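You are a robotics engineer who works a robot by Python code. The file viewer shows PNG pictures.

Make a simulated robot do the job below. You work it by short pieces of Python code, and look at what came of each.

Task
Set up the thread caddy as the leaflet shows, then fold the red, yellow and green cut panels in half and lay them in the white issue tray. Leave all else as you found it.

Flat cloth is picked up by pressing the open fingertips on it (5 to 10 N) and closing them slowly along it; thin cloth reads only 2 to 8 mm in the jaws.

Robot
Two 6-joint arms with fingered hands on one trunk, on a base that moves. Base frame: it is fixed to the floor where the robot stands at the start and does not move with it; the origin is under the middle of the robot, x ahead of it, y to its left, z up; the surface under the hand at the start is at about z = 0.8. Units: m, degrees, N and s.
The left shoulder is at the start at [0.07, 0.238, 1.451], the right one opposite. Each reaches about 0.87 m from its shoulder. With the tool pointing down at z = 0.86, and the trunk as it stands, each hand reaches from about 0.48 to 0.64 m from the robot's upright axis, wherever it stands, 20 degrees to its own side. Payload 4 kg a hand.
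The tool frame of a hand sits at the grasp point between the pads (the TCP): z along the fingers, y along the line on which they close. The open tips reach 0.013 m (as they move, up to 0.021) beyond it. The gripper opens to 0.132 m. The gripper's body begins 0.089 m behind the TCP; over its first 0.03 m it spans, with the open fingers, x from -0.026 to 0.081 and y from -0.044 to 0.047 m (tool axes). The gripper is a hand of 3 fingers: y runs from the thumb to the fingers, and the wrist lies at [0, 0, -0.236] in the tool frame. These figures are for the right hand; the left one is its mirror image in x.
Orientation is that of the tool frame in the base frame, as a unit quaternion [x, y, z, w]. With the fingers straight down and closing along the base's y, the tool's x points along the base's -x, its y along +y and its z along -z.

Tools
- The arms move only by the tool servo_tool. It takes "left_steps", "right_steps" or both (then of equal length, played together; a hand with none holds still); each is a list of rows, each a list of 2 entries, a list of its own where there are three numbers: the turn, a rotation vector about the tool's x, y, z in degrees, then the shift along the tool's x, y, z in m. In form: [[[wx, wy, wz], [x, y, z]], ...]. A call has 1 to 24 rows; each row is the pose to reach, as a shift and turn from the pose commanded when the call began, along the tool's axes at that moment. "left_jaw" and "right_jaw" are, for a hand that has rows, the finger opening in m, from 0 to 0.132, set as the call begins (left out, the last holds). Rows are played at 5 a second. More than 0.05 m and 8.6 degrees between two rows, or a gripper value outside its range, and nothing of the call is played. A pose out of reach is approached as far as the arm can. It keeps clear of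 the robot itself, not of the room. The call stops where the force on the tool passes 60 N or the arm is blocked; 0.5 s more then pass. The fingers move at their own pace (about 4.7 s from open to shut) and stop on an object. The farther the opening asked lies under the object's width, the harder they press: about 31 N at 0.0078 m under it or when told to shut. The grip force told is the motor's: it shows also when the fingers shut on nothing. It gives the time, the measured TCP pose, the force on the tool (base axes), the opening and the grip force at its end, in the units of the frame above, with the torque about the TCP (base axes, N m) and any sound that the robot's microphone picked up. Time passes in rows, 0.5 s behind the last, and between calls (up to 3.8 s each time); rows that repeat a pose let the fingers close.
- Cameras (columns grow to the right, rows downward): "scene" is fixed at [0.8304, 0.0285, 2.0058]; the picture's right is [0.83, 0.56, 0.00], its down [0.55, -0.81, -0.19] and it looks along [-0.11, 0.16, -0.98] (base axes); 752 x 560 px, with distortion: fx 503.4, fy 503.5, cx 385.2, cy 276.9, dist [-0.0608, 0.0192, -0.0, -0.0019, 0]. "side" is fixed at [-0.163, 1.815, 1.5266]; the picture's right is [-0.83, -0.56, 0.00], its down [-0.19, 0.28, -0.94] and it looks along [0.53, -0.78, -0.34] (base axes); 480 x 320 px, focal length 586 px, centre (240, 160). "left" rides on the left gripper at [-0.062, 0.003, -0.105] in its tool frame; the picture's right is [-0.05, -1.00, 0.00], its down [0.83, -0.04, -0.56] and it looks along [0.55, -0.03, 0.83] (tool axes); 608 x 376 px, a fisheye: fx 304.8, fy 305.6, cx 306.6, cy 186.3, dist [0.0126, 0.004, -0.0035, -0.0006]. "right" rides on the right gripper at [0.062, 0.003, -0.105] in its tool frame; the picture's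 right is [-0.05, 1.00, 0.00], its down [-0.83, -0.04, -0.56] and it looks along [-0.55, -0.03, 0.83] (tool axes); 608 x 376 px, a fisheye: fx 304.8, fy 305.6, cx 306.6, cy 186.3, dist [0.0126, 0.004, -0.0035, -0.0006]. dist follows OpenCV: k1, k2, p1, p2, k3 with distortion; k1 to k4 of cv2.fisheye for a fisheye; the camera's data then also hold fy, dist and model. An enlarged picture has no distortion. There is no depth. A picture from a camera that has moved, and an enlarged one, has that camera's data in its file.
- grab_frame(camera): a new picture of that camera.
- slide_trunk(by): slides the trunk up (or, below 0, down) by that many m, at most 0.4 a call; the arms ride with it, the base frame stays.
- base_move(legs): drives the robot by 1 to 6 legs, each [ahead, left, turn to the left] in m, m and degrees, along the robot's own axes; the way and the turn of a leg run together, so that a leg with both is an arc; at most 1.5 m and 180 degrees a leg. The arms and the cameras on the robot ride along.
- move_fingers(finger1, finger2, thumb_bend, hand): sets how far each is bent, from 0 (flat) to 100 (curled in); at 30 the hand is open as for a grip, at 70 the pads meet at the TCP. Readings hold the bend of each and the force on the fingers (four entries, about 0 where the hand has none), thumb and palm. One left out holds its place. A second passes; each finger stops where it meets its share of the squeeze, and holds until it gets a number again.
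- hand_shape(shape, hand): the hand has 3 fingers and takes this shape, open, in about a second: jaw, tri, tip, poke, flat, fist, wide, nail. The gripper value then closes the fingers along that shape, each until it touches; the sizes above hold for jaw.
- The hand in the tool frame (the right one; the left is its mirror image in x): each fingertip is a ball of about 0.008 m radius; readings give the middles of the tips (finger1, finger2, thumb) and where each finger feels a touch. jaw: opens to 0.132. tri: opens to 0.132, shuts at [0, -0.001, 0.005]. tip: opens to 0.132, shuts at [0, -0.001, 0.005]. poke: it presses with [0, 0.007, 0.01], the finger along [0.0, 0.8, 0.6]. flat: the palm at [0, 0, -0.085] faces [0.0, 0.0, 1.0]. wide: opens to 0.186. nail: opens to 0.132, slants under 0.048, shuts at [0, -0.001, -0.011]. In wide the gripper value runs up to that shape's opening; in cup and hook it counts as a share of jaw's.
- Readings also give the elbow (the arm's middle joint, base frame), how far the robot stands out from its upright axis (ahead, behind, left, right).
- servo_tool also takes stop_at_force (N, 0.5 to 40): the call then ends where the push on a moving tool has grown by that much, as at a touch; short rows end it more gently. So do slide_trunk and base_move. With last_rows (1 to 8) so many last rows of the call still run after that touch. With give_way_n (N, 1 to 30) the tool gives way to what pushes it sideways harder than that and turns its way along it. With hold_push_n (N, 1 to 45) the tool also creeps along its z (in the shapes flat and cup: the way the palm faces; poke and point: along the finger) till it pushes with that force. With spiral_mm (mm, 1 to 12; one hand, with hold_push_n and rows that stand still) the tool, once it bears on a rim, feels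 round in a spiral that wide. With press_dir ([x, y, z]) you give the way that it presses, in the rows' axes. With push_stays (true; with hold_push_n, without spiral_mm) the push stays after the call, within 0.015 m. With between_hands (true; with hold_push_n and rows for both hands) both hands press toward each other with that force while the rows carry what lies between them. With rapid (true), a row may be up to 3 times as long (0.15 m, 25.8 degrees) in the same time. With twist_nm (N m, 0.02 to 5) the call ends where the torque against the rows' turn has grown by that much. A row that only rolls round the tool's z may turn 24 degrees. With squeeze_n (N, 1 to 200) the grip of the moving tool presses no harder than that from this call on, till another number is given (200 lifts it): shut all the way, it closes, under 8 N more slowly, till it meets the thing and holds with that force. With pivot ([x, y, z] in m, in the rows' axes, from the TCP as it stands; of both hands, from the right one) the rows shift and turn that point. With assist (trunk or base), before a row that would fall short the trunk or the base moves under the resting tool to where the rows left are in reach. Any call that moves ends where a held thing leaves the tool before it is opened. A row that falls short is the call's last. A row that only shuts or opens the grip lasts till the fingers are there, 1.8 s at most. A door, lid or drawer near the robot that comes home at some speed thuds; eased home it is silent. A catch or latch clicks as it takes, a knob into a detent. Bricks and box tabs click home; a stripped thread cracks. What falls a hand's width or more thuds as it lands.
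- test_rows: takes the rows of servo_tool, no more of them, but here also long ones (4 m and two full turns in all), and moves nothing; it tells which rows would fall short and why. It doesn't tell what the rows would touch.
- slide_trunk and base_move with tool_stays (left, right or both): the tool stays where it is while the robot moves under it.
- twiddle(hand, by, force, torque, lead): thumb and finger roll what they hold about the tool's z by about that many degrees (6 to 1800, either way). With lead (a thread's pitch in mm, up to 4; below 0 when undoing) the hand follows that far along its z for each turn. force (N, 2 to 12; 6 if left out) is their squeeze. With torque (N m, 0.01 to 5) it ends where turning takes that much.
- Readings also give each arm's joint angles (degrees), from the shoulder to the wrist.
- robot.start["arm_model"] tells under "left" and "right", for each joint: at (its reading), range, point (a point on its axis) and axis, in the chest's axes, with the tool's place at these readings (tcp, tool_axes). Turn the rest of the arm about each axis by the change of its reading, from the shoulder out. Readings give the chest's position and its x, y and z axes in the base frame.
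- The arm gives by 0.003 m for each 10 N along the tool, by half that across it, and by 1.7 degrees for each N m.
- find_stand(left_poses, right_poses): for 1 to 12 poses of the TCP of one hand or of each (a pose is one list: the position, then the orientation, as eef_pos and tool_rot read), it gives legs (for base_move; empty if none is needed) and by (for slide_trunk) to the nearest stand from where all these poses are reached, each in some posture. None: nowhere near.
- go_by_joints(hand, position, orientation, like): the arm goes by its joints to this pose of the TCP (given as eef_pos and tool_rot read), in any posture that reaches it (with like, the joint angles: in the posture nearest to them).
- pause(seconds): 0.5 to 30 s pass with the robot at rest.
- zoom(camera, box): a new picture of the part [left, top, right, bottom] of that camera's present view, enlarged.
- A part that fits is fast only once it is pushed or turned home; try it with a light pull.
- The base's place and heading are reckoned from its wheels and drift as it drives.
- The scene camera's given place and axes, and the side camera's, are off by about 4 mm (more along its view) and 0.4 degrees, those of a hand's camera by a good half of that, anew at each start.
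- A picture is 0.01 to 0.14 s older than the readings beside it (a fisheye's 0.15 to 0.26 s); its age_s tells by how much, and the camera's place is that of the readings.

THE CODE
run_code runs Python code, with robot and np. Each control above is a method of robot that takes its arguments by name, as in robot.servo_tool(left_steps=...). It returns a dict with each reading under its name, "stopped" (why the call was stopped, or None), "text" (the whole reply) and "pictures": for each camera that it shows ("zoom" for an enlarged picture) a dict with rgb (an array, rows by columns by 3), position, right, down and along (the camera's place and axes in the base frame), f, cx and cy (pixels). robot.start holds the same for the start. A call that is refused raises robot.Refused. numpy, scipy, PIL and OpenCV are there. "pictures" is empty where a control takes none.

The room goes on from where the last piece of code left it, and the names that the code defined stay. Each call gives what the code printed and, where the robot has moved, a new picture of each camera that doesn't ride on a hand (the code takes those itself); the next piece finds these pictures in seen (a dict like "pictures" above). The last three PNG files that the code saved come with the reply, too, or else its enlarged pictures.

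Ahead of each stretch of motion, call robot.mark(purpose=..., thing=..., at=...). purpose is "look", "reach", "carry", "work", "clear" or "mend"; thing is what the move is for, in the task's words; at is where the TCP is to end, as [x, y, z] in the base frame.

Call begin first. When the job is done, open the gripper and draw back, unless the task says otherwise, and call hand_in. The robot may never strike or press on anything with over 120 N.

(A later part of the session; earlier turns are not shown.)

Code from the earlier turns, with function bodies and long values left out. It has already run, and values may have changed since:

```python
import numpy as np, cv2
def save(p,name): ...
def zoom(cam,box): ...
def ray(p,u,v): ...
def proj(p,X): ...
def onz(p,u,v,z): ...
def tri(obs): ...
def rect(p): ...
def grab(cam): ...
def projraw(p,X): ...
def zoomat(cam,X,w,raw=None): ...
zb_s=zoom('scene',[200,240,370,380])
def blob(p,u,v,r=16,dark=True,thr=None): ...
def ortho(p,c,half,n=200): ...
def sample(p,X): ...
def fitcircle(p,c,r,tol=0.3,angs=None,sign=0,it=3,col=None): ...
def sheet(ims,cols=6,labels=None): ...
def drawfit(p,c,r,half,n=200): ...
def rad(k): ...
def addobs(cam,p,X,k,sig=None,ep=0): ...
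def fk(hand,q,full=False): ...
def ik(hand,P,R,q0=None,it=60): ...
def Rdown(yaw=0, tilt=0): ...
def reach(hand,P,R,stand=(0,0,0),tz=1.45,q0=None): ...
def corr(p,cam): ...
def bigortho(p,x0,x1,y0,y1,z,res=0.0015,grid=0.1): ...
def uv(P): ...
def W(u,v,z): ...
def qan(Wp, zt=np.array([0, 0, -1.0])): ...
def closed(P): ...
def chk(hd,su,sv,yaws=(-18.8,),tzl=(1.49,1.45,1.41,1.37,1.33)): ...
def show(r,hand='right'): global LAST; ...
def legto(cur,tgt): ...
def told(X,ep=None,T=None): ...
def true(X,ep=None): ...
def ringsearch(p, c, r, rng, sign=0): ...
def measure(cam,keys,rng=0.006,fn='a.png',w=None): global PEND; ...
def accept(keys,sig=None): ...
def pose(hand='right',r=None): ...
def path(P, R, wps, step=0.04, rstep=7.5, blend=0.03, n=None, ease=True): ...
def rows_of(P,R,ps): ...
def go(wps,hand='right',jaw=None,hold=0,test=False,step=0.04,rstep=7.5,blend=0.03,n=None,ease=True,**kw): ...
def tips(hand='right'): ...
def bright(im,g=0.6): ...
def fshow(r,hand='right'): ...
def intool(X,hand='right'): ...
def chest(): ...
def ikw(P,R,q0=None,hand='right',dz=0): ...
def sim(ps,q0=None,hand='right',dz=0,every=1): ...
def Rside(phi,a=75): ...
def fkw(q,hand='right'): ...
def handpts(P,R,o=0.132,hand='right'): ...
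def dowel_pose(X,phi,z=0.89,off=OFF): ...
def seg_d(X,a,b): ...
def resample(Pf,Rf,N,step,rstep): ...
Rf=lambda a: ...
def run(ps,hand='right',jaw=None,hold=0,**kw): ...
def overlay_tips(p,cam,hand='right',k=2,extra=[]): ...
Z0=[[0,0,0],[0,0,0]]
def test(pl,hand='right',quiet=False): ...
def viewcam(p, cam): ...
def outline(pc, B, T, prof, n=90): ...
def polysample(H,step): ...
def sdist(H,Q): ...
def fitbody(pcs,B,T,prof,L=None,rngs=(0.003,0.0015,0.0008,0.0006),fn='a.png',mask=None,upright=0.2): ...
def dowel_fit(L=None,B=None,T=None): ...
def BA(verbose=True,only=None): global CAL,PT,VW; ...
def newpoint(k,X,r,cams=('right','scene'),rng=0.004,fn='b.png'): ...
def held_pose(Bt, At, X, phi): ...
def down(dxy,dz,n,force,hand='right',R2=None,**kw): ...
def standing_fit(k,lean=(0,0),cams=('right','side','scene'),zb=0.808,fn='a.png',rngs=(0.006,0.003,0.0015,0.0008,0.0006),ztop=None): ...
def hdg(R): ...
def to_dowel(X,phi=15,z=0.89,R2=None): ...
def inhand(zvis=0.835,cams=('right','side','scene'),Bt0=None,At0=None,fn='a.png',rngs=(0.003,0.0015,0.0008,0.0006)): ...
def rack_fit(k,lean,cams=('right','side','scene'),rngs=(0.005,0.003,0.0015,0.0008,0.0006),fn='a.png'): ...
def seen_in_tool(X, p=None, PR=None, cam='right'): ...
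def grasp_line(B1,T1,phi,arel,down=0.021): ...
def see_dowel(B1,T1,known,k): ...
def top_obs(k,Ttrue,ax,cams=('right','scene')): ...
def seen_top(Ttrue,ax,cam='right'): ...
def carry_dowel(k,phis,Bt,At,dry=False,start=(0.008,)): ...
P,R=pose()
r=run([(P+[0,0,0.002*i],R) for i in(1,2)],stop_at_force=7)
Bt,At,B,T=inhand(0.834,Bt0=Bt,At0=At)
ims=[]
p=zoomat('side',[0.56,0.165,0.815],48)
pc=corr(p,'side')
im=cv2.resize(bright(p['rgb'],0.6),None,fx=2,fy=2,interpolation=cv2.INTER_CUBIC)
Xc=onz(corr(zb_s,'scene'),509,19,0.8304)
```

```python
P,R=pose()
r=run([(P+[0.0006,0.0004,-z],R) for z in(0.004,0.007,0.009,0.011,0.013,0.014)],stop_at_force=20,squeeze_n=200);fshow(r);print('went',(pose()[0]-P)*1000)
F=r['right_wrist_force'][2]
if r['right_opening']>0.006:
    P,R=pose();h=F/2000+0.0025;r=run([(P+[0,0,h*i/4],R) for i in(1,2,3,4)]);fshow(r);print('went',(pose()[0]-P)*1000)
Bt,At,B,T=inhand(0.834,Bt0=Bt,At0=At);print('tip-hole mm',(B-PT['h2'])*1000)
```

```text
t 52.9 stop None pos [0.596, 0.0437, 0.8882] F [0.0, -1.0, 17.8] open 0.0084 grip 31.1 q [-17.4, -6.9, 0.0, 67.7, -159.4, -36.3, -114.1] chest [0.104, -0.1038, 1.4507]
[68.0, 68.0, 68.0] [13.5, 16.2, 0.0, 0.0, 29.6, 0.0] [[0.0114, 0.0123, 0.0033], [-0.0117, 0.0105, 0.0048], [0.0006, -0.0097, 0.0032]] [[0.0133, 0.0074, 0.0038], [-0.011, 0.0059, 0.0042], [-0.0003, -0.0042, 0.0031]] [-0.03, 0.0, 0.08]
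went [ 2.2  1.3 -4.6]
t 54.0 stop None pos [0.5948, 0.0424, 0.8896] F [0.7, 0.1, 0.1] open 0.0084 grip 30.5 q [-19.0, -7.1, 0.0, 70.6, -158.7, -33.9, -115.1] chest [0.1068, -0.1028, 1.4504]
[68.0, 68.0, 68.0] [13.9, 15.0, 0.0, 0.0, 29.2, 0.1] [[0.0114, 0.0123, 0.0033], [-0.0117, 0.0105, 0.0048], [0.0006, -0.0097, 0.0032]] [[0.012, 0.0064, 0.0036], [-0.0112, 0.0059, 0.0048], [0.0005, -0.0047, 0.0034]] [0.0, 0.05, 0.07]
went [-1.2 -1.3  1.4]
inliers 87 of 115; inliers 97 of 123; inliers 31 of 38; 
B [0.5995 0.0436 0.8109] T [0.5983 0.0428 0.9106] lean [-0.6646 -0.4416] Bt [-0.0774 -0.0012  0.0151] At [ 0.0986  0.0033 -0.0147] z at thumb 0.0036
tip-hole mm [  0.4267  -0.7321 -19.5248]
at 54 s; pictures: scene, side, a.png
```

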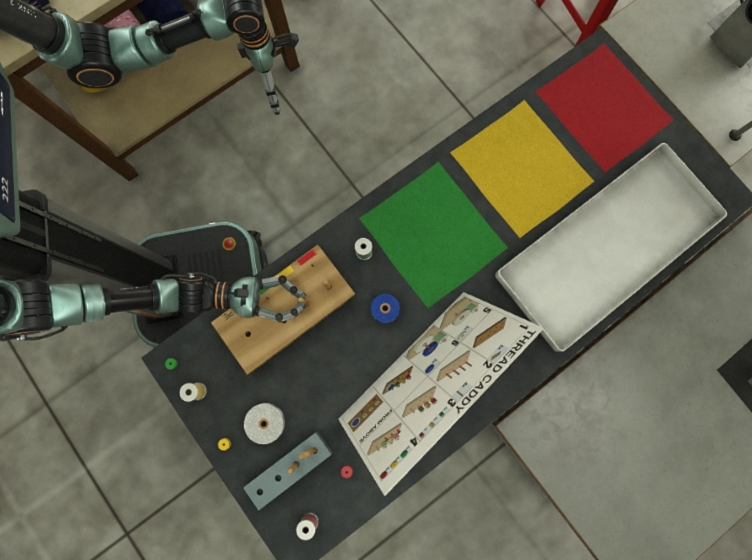

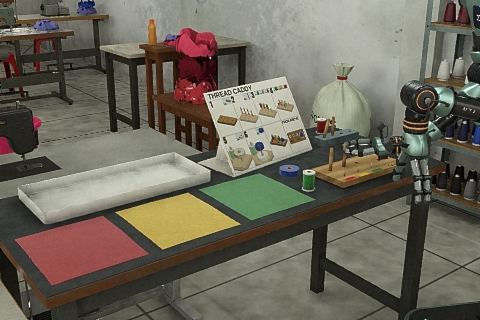

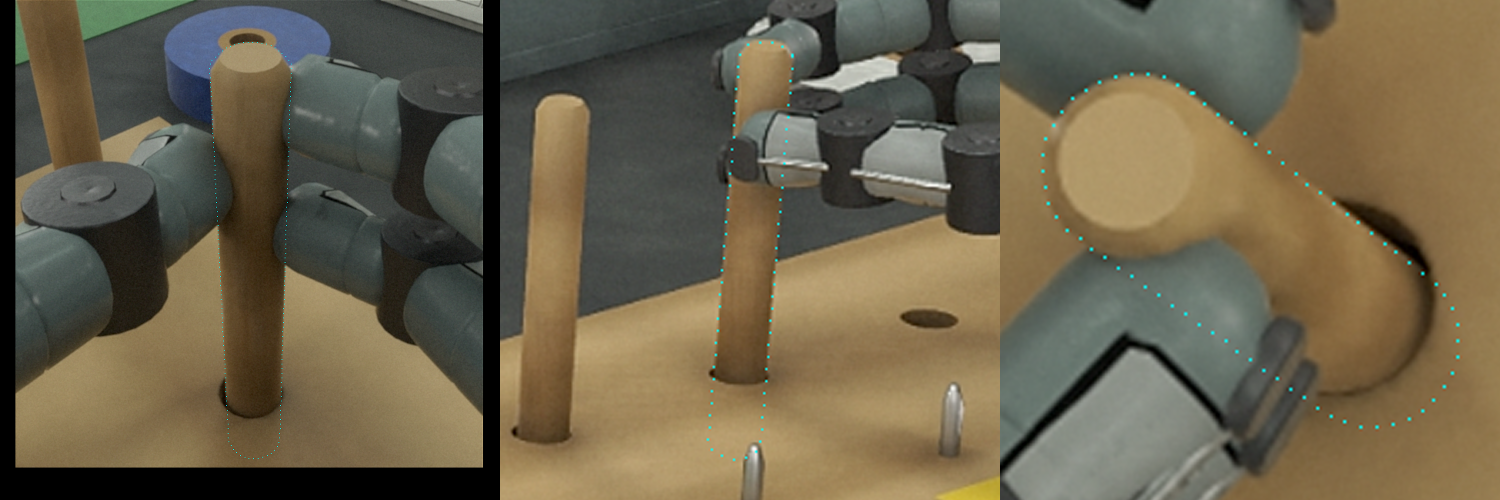

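```python
P,R=pose();r=run([(P+[0,0,0.0028],R)]);fshow(r);print('went',(pose()[0]-P)*1000)
Bt,At,B,T=inhand(0.834,Bt0=Bt,At0=At);print('tip-hole mm',(B-PT['h2'])*1000)
```

```text
t 54.6 stop None pos [0.5943, 0.0429, 0.8931] F [0.8, -0.1, 0.1] open 0.0084 grip 31.1 q [-19.4, -7.2, 0.0, 71.6, -158.5, -33.4, -115.4] chest [0.1066, -0.1029, 1.4505]
[68.0, 68.0, 68.0] [13.8, 15.3, 0.0, 0.1, 29.2, 0.0] [[0.0114, 0.0123, 0.0033], [-0.0117, 0.0105, 0.0048], [0.0006, -0.0097, 0.0032]] [[0.0124, 0.0073, 0.0043], [-0.0109, 0.0063, 0.0046], [-0.0001, -0.0046, 0.0034]] [0.0, 0.04, 0.08]
went [-0.5  0.5  3.5]
inliers 92 of 117; inliers 94 of 128; inliers 34 of 41; 
B [0.5985 0.0441 0.8141] T [0.5979 0.0434 0.9138] lean [-0.3236 -0.4097] Bt [-0.0777 -0.0013  0.0147] At [ 0.0986  0.0035 -0.0141] z at thumb 0.0036
tip-hole mm [ -0.5658  -0.2592 -16.2965]
at 55 s; pictures: scene, side, a.png
```

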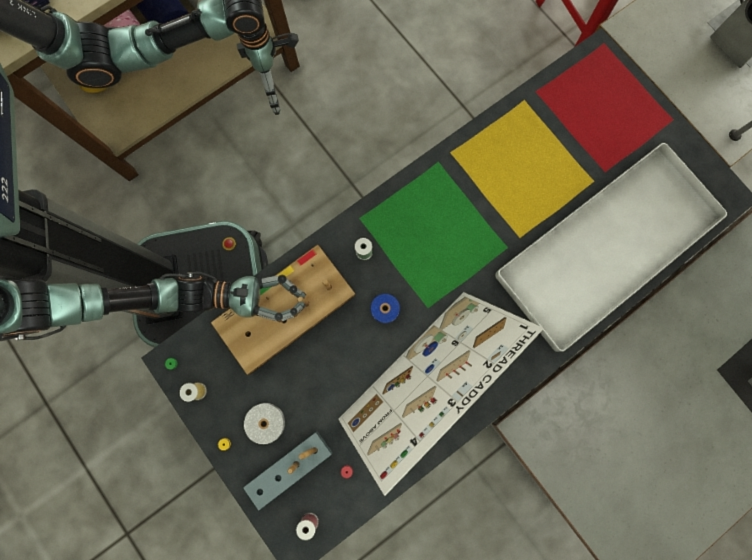

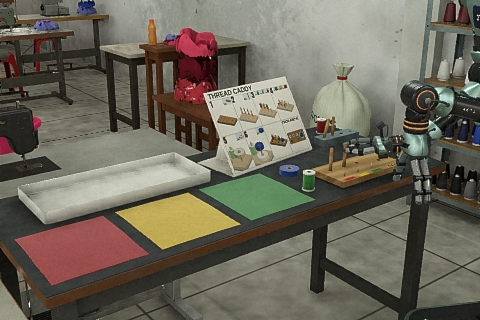

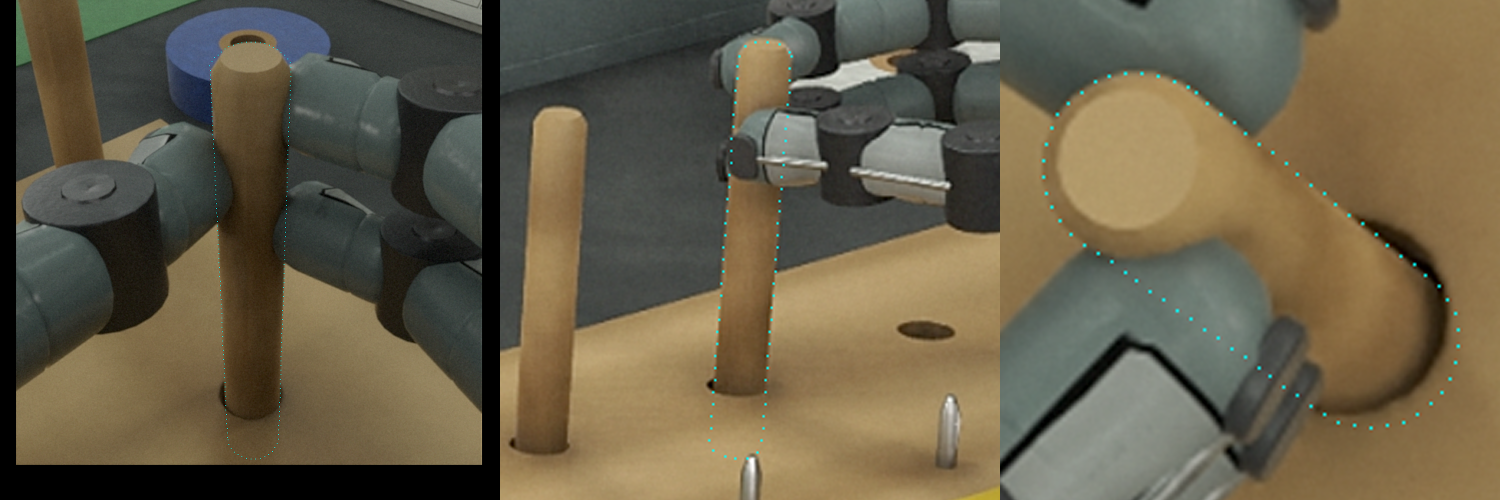

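```python
P,R=pose();r=run([(P+[0.0006,0.0003,-0.0036],R)])
def leave_to(Pg,Rg,jaw,mark,wait=3,via=None):
    P,R=pose();hd=hdg(R);rt=np.array([hd[1],-hd[0],0])
    pre=Pg-hdg(Rg)*0.05+[0,0,0.004]
    wps=[(P-hd*0.04+[0,0,0.004],R),(P-hd*0.04+rt*0.06+[0,0,0.015],None)]+(via or [])+[(pre,Rg),(Pg,Rg)]
    ps=path(P,R,wps,0.04,7,blend=0.02);t=test(ps);print(len(ps),t);q=sim(ps,every=4)
    if 'every row' not in t: return
    robot.mark(purpose='clear',thing='dowel',at=list(P))
    r=robot.servo_tool(right_steps=[Z0],right_jaw=jaw);show(r)
    robot.mark(purpose='reach',thing=mark,at=list(Pg))
    r=run(ps);print('err',(pose()[0]-Pg)*1000);return r
Td=told(PT['d2']);Pg,Rg=grasp_line(Td-[0,0,0.07],Td,21,81)
q=ikw(Pg,Rg,[-20,30,0,60,-130,-40,-90])[0];print(q)
if q[3]>28 and q[4]>-160:
    r=leave_to(Pg,Rg,0.028,'dowel')
    ax=np.array([0,0,1.]);P,R=pose()
    Xs=seen_top(PT['d2'],ax);a=intool(Xs);at=R.T@ax;print('top',a,'at thumb',a-at*a[0]/at[0])
    save(overlay_tips(zoomat('scene',PT['d2'],60),'scene',extra=[PT['d2'],PT['d2']-ax*0.021],k=1.5),'b.png')
    standing_fit('h2',cams=('side','scene'))
```

```text
t 55.1 stop None pos [0.5951, 0.0427, 0.8892] F [0.8, -0.2, 0.3] open 0.0084 grip 31.0 q [-18.7, -7.0, 0.0, 70.2, -158.7, -34.1, -114.9] chest [0.1066, -0.1029, 1.4506]
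[ -20.8493   29.3517    0.       54.6999 -139.2083  -40.575   -87.2919]
12 every row is in reach
0 [0.578 0.033 0.891] [ -21.   -8.   72. -160.  -35. -114.] m 4 
4 [ 0.633 -0.103  0.901] [ -30.    8.   79. -143.  -35. -112.] m 21 
8 [ 0.711 -0.242  0.895] [ -31.   25.   69. -134.  -41.  -98.] m 30 
11 [ 0.782 -0.267  0.889] [ -21.   29.   55. -139.  -41.  -87.] m 25 
t 56.3 stop None pos [0.5953, 0.0428, 0.8892] F [0.7, -0.3, 0.0] open 0.0285 grip 0.0 q [-18.7, -7.0, 0.0, 70.3, -158.7, -34.1, -115.0] chest [0.1066, -0.1029, 1.4505]
   > left_mean force: [0.05, 0.17, -0.14]
   > right_mean force: [0.69, -0.23, 0.2]
t 59.7 stop None pos [0.7821, -0.2658, 0.8867] F [0.4, -0.2, 0.2] open 0.0289 grip 0.1 q [-21.1, 29.2, 0.0, 54.8, -139.1, -41.0, -87.3] chest [0.1077, -0.1038, 1.4506]
err [ 0.0272  1.0134 -1.9528]
dia 9.00 e 0.02
top [ 0.0227 -0.0011  0.0015] at thumb [ 0.     -0.001   0.0051]
inliers 119 of 130; inliers 39 of 41; 
h2 foot-hole [ 0.1571 -0.3718  0.0002] top [0.5985 0.0497 0.9107] top-hole [ 0.2012 -0.3112 80.2747] lean [0.0315 0.0432]
at 60 s; pictures: scene, side, b.png, a.png
```

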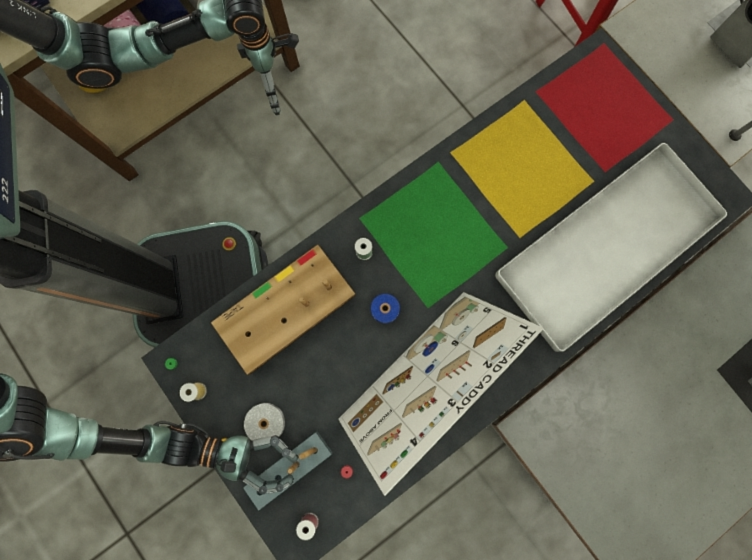

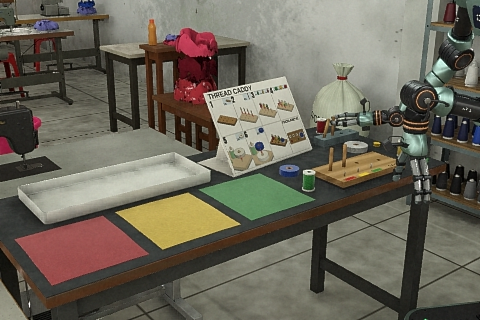

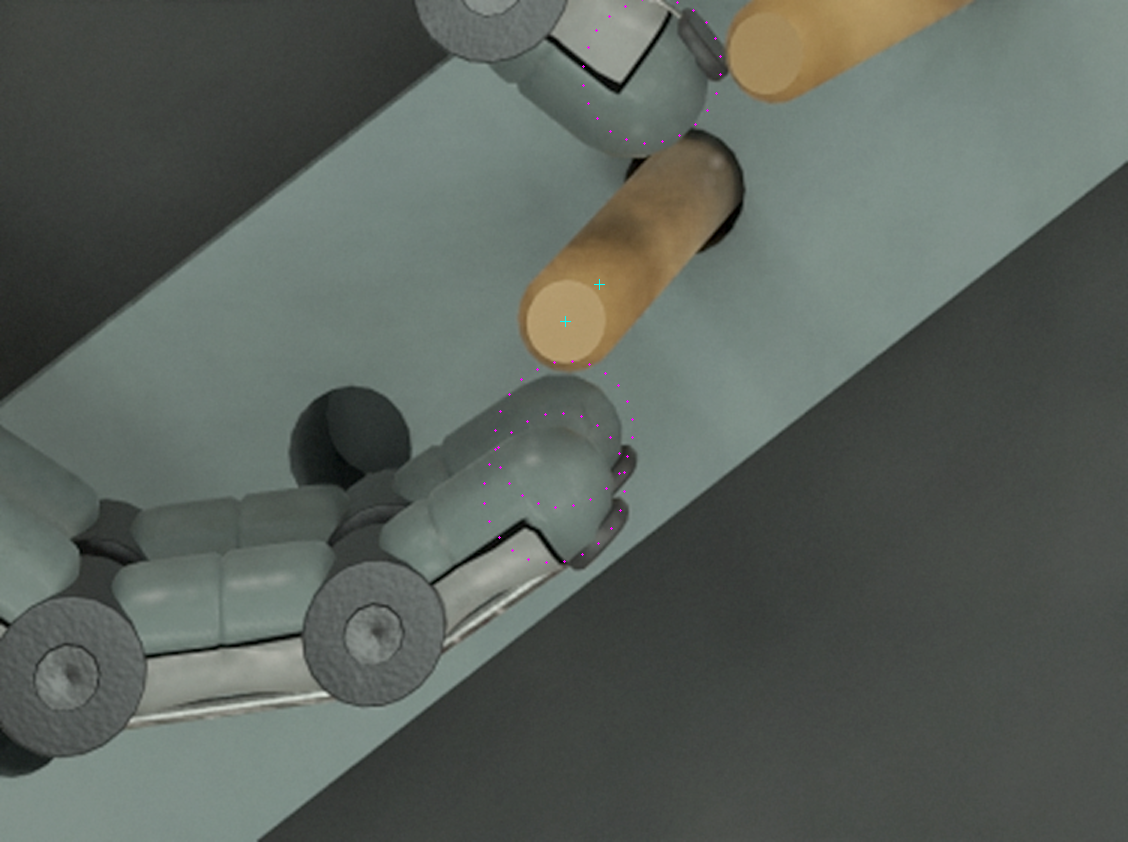

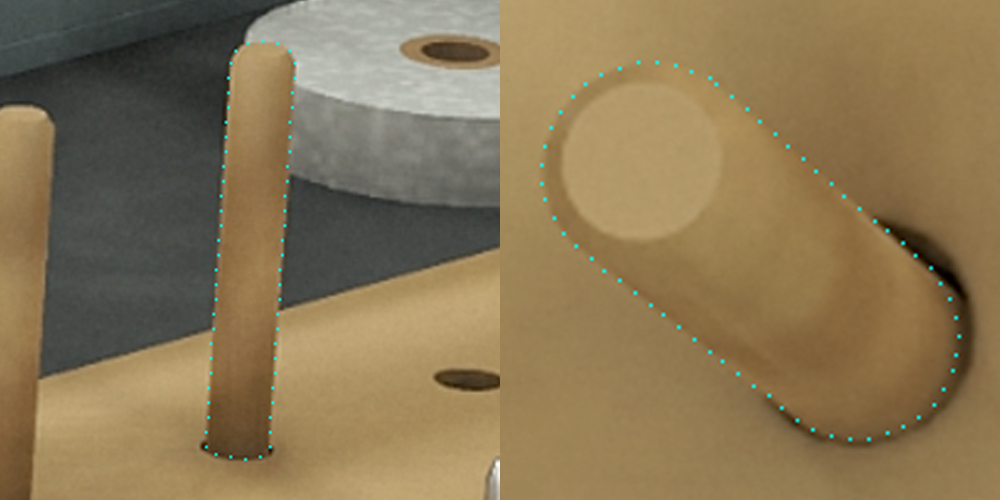

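```python
r=robot.servo_tool(right_steps=[Z0],right_jaw=0,squeeze_n=18);show(r);fshow(r)
ff=r['right_finger forces']
if min(ff[0],ff[1])>4 and r['right_opening']>0.006:
    P,R=pose();at=R.T@ax*0.1;Tt=np.array([0.0225,0.0005,0.0005]);Bt,At,B,T=inhand(Bt0=Tt-at,At0=at,fn='b.png')
    r=carry_dowel('h3',[27,26,28,25,24],Bt,At)
    if r and np.linalg.norm(pose()[0][:2]-PT['h3'][:2])<0.03:
        Bt,At,B,T=inhand(0.83,Bt0=Bt,At0=At);print('tip-hole mm',(B-PT['h3'])*1000)
```

```text
t 61.5 stop None pos [0.7818, -0.2663, 0.8865] F [0.3, -0.6, 0.4] open 0.0076 grip 17.9 q [-21.0, 29.1, 0.0, 54.7, -139.1, -40.9, -87.3] chest [0.1074, -0.1041, 1.4506]
   > left_mean force: [0.04, 0.15, 0.04]
   > right_mean force: [0.44, -0.35, 0.41]
[68.0, 69.0, 67.0] [7.2, 8.8, 0.0, 0.0, 15.7, 0.1] [[0.0125, 0.0119, 0.0044], [-0.0121, 0.0094, 0.0052], [-0.0007, -0.0116, 0.0027]] [[0.011, 0.0069, 0.0037], [-0.0105, 0.0054, 0.0066], [0.0005, -0.0055, 0.0051]] [-0.04, 0.07, 0.06]
inliers 83 of 116; inliers 80 of 122; inliers 29 of 42; 
B [ 0.7865 -0.2635  0.8084] T [ 0.7869 -0.2646  0.9081] lean [ 0.2176 -0.6334] Bt [-0.0763 -0.0007  0.0176] At [ 0.0984  0.0008 -0.0157] z at thumb 0.0054
27 12 [ -27.   -6.   76. -153.  -36. -115.] every row is in reach
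lowest tip z [0.816 0.835 0.855 0.862 0.862 0.861 0.86  0.859 0.858 0.856 0.844 0.838]
t 65.1 stop None pos [0.5727, -0.0196, 0.9175] F [0.4, -0.1, 0.2] open 0.0072 grip 18.0 q [-31.1, -6.5, 0.0, 85.6, -150.8, -31.1, -119.4] chest [0.1064, -0.1034, 1.4505]
[68.0, 69.0, 67.0] [7.5, 8.5, 0.0, 0.0, 16.2, 0.0] [[0.0125, 0.0119, 0.0044], [-0.0121, 0.0094, 0.0052], [-0.0007, -0.0116, 0.0027]] [[0.0125, 0.0066, 0.0038], [-0.0108, 0.0051, 0.0068], [0.0006, -0.0062, 0.0049]] [-0.01, 0.05, 0.05]
err [-0.0102 -0.2624  0.9965] [-0.0049 -0.03   -0.1282]
inliers 117 of 143; inliers 123 of 169; inliers 64 of 71; 
B [ 0.5785 -0.0149  0.8399] T [ 0.5769 -0.0176  0.9392] lean [-0.9179 -1.5421] Bt [-0.0755 -0.0022  0.0194] At [ 0.0976  0.0025 -0.0182] z at thumb 0.0053
tip-hole mm [1.0315 1.9783 9.4897]
at 65 s; pictures: scene, side, b.png, a.png
```

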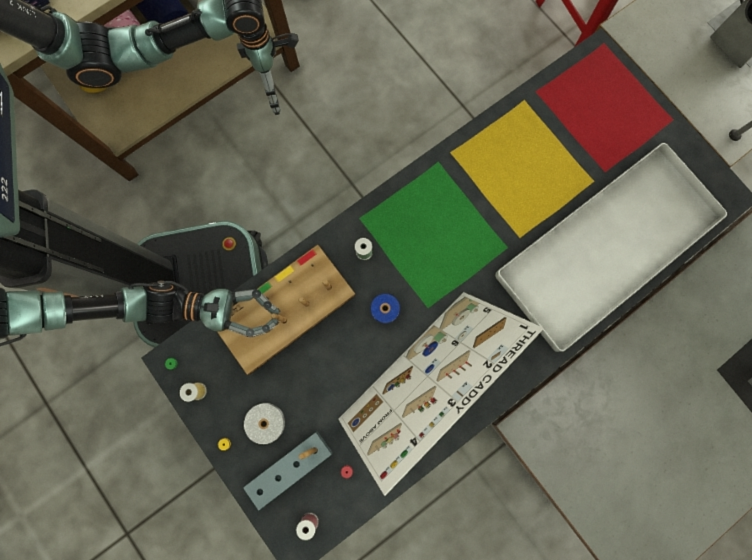

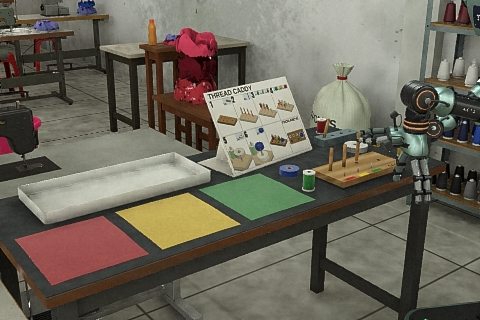

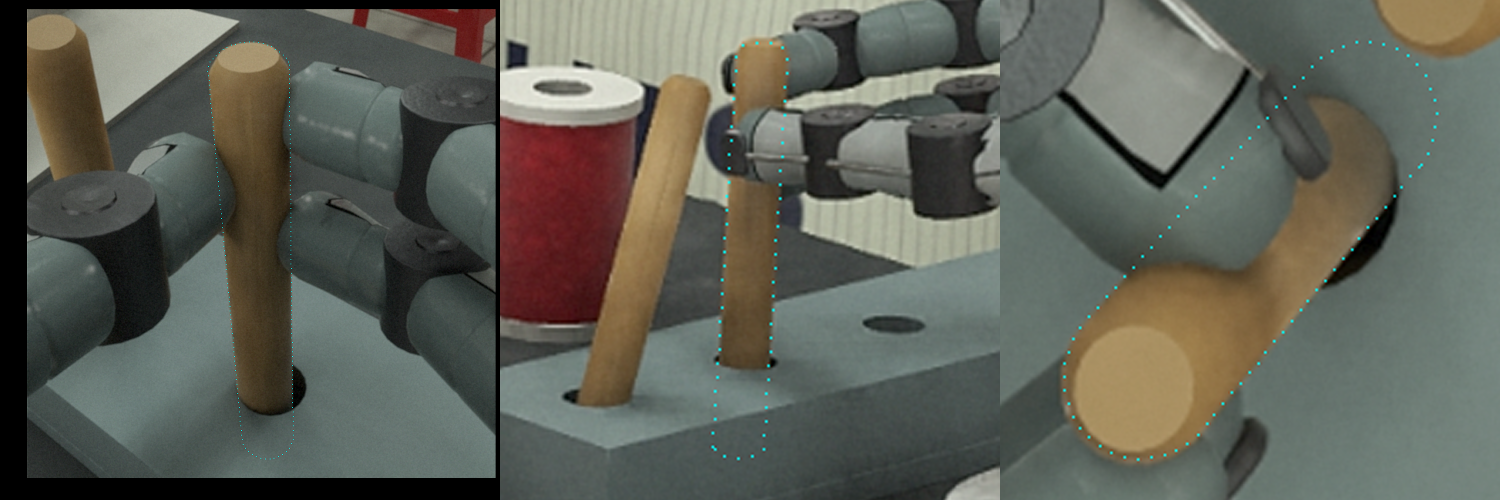

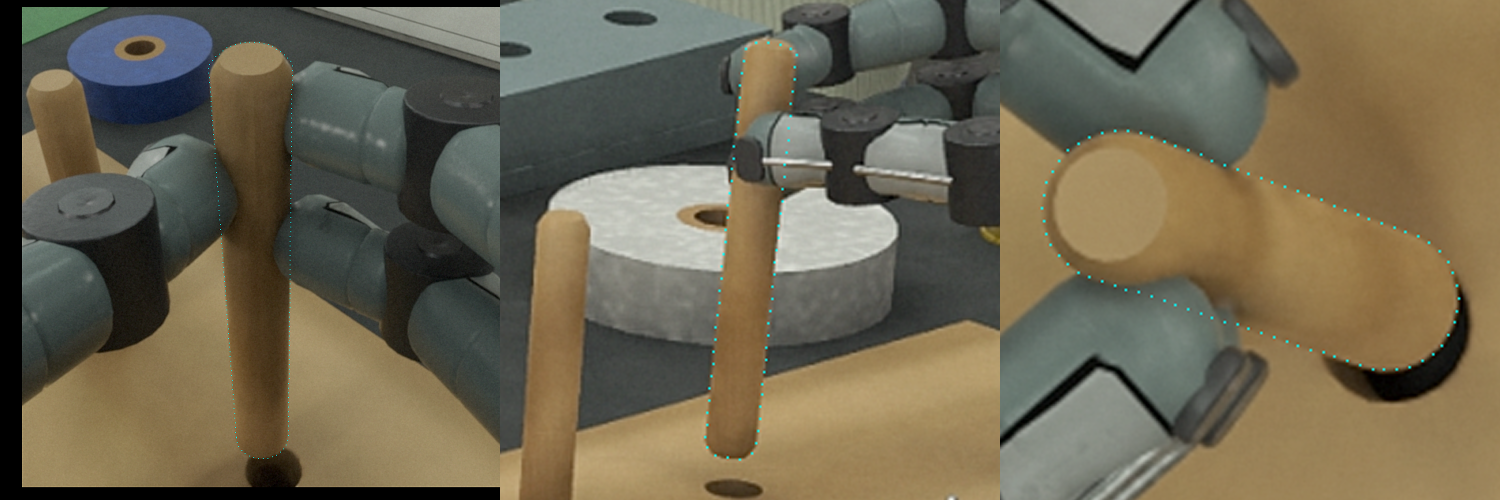

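```python
def insert_dowel(k,Bt,At):
    P,R=pose();phi=np.degrees(np.arctan2(R[1,2],R[0,2]));H=told(PT[k])
    a=At/np.linalg.norm(At);f=R@(np.array([0,0,1.])-a*a[2]);phi=np.degrees(np.arctan2(f[1],f[0]))
    ps=[held_pose(Bt,At,H+[0,0,z],phi) for z in(0.0045,0.002,-0.002,-0.007,-0.012,-0.017,-0.020,-0.023)]
    t=test(ps);print(t[:200])
    if 'every row' not in t: return
    robot.mark(purpose='work',thing='dowel',at=list(ps[-2][0]))
    r=run(ps,stop_at_force=4);fshow(r);return r
r=insert_dowel('h3',Bt,At)
Bt,At,B,T=inhand(0.834,Bt0=Bt,At0=At);print('tip-hole mm',(B-PT['h3'])*1000)
PT['d1']=PT['d1'];B1,T1=rack_fit('d1',(-0.0135,-0.0105),cams=('side','scene'),fn='b.png')
```

```text
every row is in reach
t 67.4 stop stopped in row 8 (right hand): the force on the tool changed by as much as was asked; the commanded pose now lies on the row's line, as far along as the tool got pos [0.5731, -0.0189, 0.8884] F [0.4, -0.2, 1.5] open 0.0072 grip 18.3 q [-27.8, -5.9, 0.0, 78.2, -151.6, -33.8, -118.3] chest [0.1065, -0.1032, 1.4504]
[68.0, 69.0, 67.0] [7.4, 9.0, 0.0, 0.0, 16.4, 0.0] [[0.0125, 0.0119, 0.0044], [-0.0121, 0.0094, 0.0052], [-0.0007, -0.0116, 0.0027]] [[0.0119, 0.0057, 0.004], [-0.0108, 0.0047, 0.0068], [-0.0005, -0.006, 0.0046]] [-0.02, 0.05, 0.04]
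inliers 88 of 112; inliers 96 of 122; inliers 35 of 44; 
B [ 0.5778 -0.0165  0.8103] T [ 0.5777 -0.0163  0.91  ] lean [-0.025   0.1047] Bt [-0.0759 -0.0019  0.0192] At [ 0.0981  0.0022 -0.0178] z at thumb 0.0054
tip-hole mm [  0.333    0.4325 -20.1095]
inliers 113 of 126; inliers 63 of 63; 
d1 foot [ 0.8014 -0.2194  0.8309] top [ 0.7889 -0.2291  0.9074] lean [-9.3161 -7.334 ] tool [-0.0429  0.2806  0.1226] [0.0294 0.2854 0.0936]
at 67 s; pictures: scene, side, a.png, b.png
```

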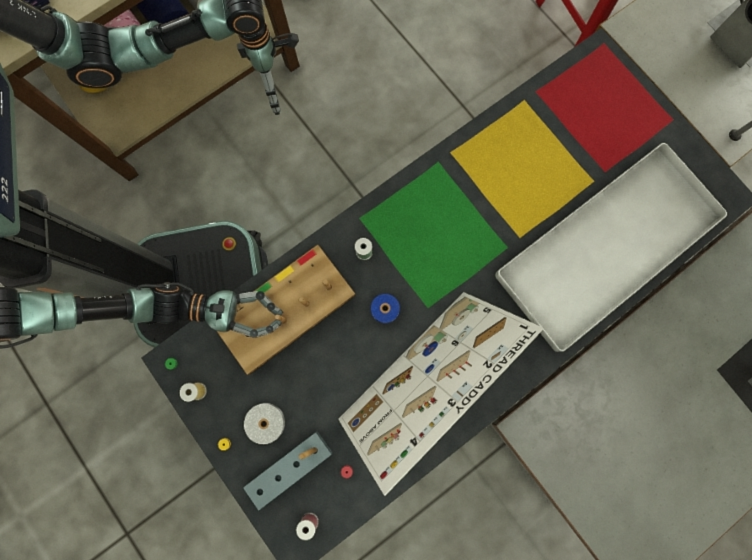

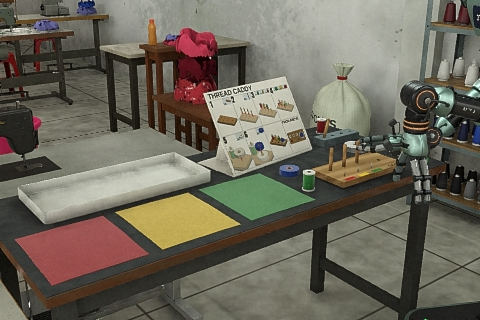

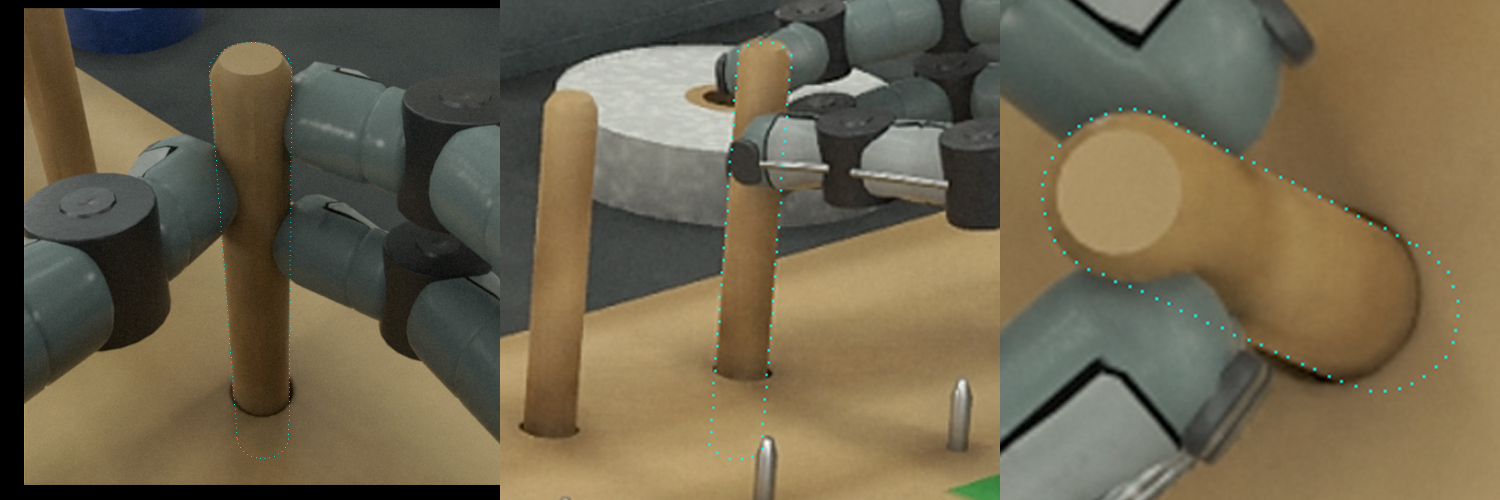

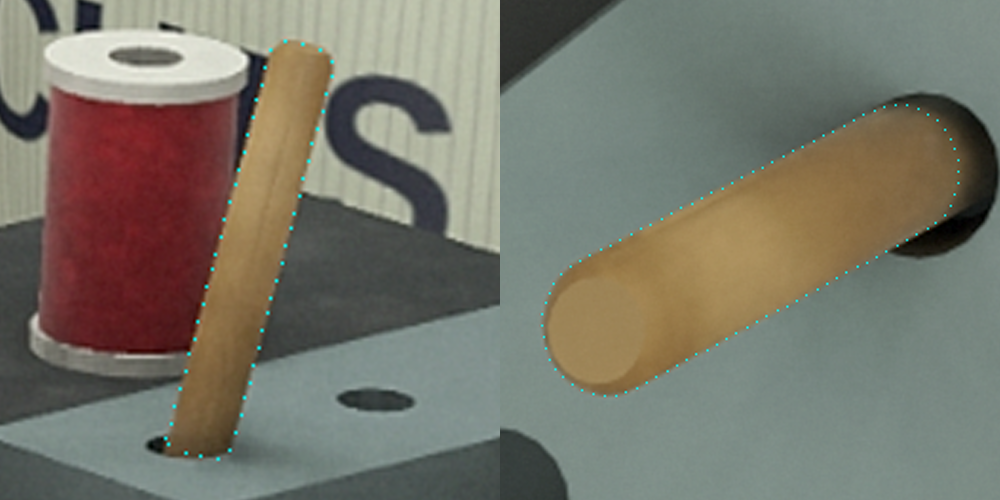

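```python
def wristclear(ps):
    S=told(PT['sy']);d=[]
    for p_,r_ in ps:
        w=p_-r_[:,2]*0.236;d.append(np.hypot(max(0,np.linalg.norm(w[:2]-S[:2])-0.02),max(0,w[2]-S[2])))
    return np.round(d,3)
Pg,Rg=grasp_line(B1,T1,21,78.5);print(Pg,Rg[:,2],ikw(Pg,Rg,[-20,30,0,60,-130,-40,-90])[0])
P,R=pose();hd=hdg(R);rt=np.array([hd[1],-hd[0],0]);Rmid=Rside(22,79)
wps=[(P-hd*0.04+[0,0,0.004],R),(P-hd*0.04+rt*0.06+[0,0,0.018],None),(Pg-hdg(Rg)*0.05+[0,0,0.01],Rmid),(Pg,Rg)]
ps=path(P,R,wps,0.04,5,blend=0.02);t=test(ps);print(len(ps),t);q=sim(ps,every=2);print(wristclear(ps))
if 'every row' in t and wristclear(ps).min()>0.062 and q[3]>28:
    robot.mark(purpose='clear',thing='dowel',at=list(P))
    r=robot.servo_tool(right_steps=[Z0],right_jaw=0.03);show(r)
    robot.mark(purpose='reach',thing='dowel',at=list(Pg))
    r=run(ps);print('err',(pose()[0]-Pg)*1000)
    ax=(T1-B1)/np.linalg.norm(T1-B1);P,R=pose();Tq=true(T1)
    Xs=seen_top(Tq,ax);a=intool(Xs);at=R.T@ax;print('top',a,'at thumb',a-at*a[0]/at[0])
    save(overlay_tips(zoomat('scene',Tq,60),'scene',extra=[Tq,Tq-ax*0.021],k=1.5),'b.png')
    standing_fit('h3',cams=('side','scene'))
```

```text
[ 0.7877 -0.2277  0.8869] [ 0.9335  0.3587 -0.0054] [  -8.7373   23.4062    0.       38.2445 -149.1848  -53.8564  -80.2578]
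12 every row is in reach
0 [ 0.556 -0.027  0.89 ] [ -30.   -7.   79. -153.  -35. -117.] m 11 
2 [ 0.567 -0.091  0.905] [ -37.    0.   86. -146.  -34. -116.] m 18 
4 [ 0.624 -0.143  0.903] [ -36.   11.   84. -135.  -35. -115.] m 29 
6 [ 0.682 -0.194  0.9  ] [ -33.   20.   78. -130.  -36. -109.] m 33 
8 [ 0.742 -0.241  0.896] [ -29.   28.   69. -130.  -36.  -99.] m 34 
10 [ 0.781 -0.23   0.888] [ -13.   24.   45. -146.  -50.  -83.] m 18 
11 [ 0.788 -0.228  0.887] [  -9.   23.   38. -149.  -54.  -80.] m 15 
[0.195 0.187 0.164 0.135 0.11  0.092 0.085 0.085 0.093 0.079 0.07  0.069]
t 68.6 stop None pos [0.5728, -0.019, 0.8882] F [0.5, -0.2, 0.4] open 0.0296 grip 0.0 q [-27.8, -6.0, 0.0, 78.1, -151.6, -33.9, -118.2] chest [0.1064, -0.1032, 1.4504]
   > left_mean force: [0.24, 0.09, -0.03]
   > right_mean force: [0.39, -0.18, 0.78]
t 72.1 stop None pos [0.7887, -0.2272, 0.8856] F [0.6, -0.1, 0.2] open 0.03 grip 0.0 q [-9.0, 23.5, 0.0, 38.5, -149.2, -54.0, -80.1] chest [0.1077, -0.1036, 1.4505]
err [ 1.0174  0.4969 -1.2809]
dia 8.88 e 0.02
top [ 0.021   0.0002 -0.0008] at thumb [0.     0.0003 0.0035]
inliers 119 of 130; inliers 38 of 44; 
h3 foot-hole [ 0.2175  0.4195 -0.0012] top [ 0.5774 -0.0107  0.9108] top-hole [ 0.2453  0.6301 80.3608] lean [0.0198 0.1502]
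at 72 s; pictures: scene, side, b.png, a.png
```

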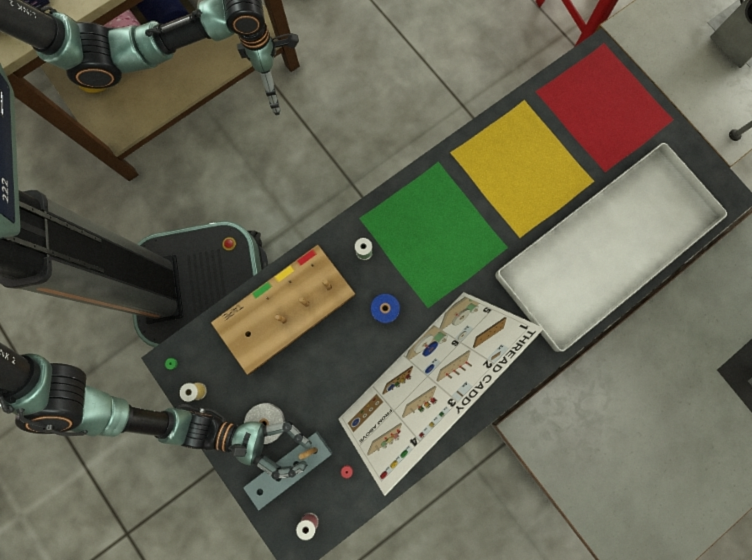

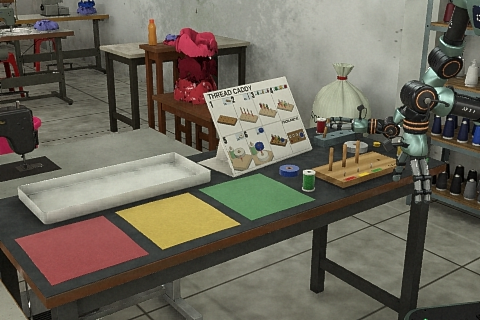

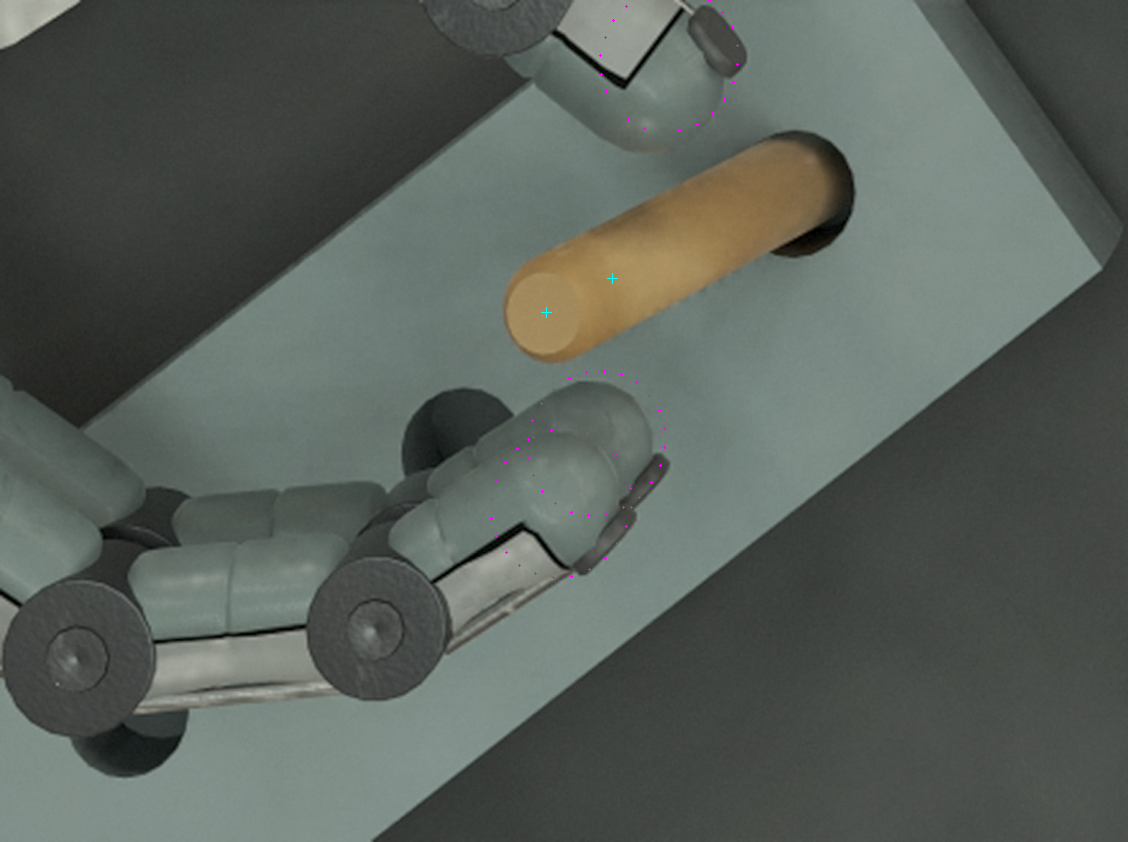

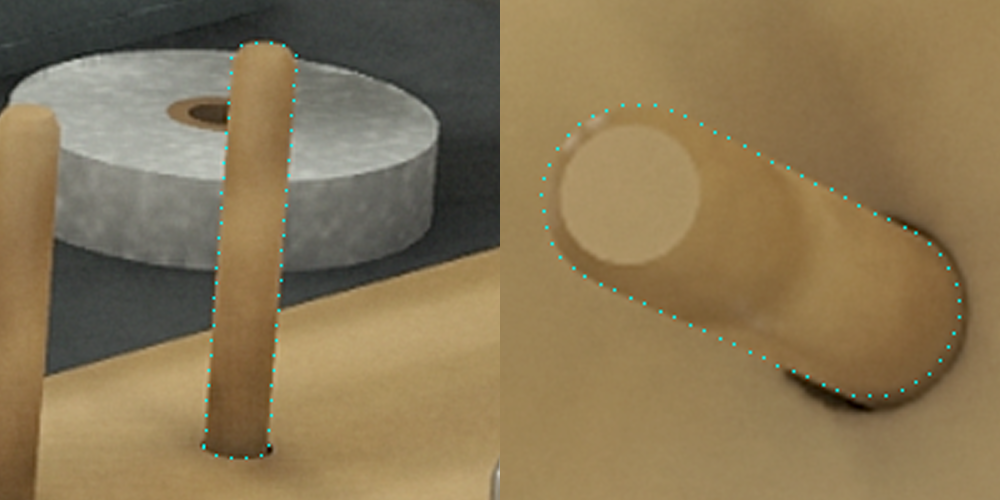

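```python
r=robot.servo_tool(right_steps=[Z0],right_jaw=0,squeeze_n=18);show(r);fshow(r)
ff=r['right_finger forces']
if min(ff[0],ff[1])>4 and r['right_opening']>0.006:
    P,R=pose();at=R.T@ax*0.1;Tt=np.array([0.021,0.0005,-0.0005]);Bt,At,B,T=inhand(Bt0=Tt-at,At0=at,fn='b.png')
    r=carry_dowel('h4',[22,24,26,20],Bt,At)
    if r and np.linalg.norm(pose()[0][:2]-PT['h4'][:2])<0.03:
        Bt,At,B,T=inhand(0.83,Bt0=Bt,At0=At);print('tip-hole mm',(B-PT['h4'])*1000)
```

```text
t 73.9 stop None pos [0.7881, -0.2273, 0.886] F [0.4, -0.6, 0.3] open 0.0087 grip 17.9 q [-9.4, 23.5, 0.0, 39.2, -148.9, -53.7, -80.4] chest [0.1076, -0.1038, 1.4505]
   > left_mean force: [0.17, 0.12, -0.16]
   > right_mean force: [0.4, -0.33, 0.22]
[69.0, 69.0, 67.0] [7.5, 8.5, 0.1, 0.0, 15.7, 0.1] [[0.0122, 0.0099, 0.0054], [-0.0121, 0.0101, 0.0052], [0.0011, -0.0125, 0.003]] [[0.011, 0.0051, 0.0031], [-0.0108, 0.0043, 0.0067], [-0.0001, -0.0066, 0.0038]] [-0.04, 0.04, 0.05]
inliers 83 of 108; inliers 96 of 124; inliers 39 of 63; 
B [ 0.8051 -0.2158  0.8095] T [ 0.7875 -0.2283  0.9068] lean [-10.2897  -7.4711] Bt [-0.0765  0.      0.0207] At [ 0.0973 -0.0005 -0.0218] z at thumb 0.0036
22 12 [ -39.   -7.   84. -149.  -38. -117.] every row is in reach
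lowest tip z [0.817 0.836 0.854 0.861 0.864 0.862 0.861 0.859 0.858 0.856 0.844 0.838]
t 77.0 stop None pos [0.5217, -0.0902, 0.918] F [0.7, -0.2, 0.2] open 0.0087 grip 18.1 q [-43.0, -7.6, 0.0, 92.2, -147.3, -34.2, -119.6] chest [0.106, -0.1041, 1.4506]
[69.0, 69.0, 67.0] [7.7, 7.5, 0.0, 0.0, 15.6, 0.0] [[0.0122, 0.0099, 0.0054], [-0.0121, 0.0101, 0.0052], [0.0011, -0.0125, 0.003]] [[0.011, 0.0048, 0.0029], [-0.0108, 0.005, 0.0058], [0.0002, -0.0069, 0.0041]] [-0.01, 0.07, 0.07]
err [-0.9301  0.2856  0.4446] [ 0.0285 -0.1055  0.1766]
inliers 107 of 138; inliers 130 of 175; inliers 66 of 79; 
B [ 0.5251 -0.0884  0.8394] T [ 0.5241 -0.0889  0.9391] lean [-0.5614 -0.298 ] Bt [-0.0759  0.      0.0207] At [ 0.0971 -0.0004 -0.0227] z at thumb 0.0030
tip-hole mm [-0.6409  0.39    8.9753]
at 77 s; pictures: scene, side, b.png, a.png
```

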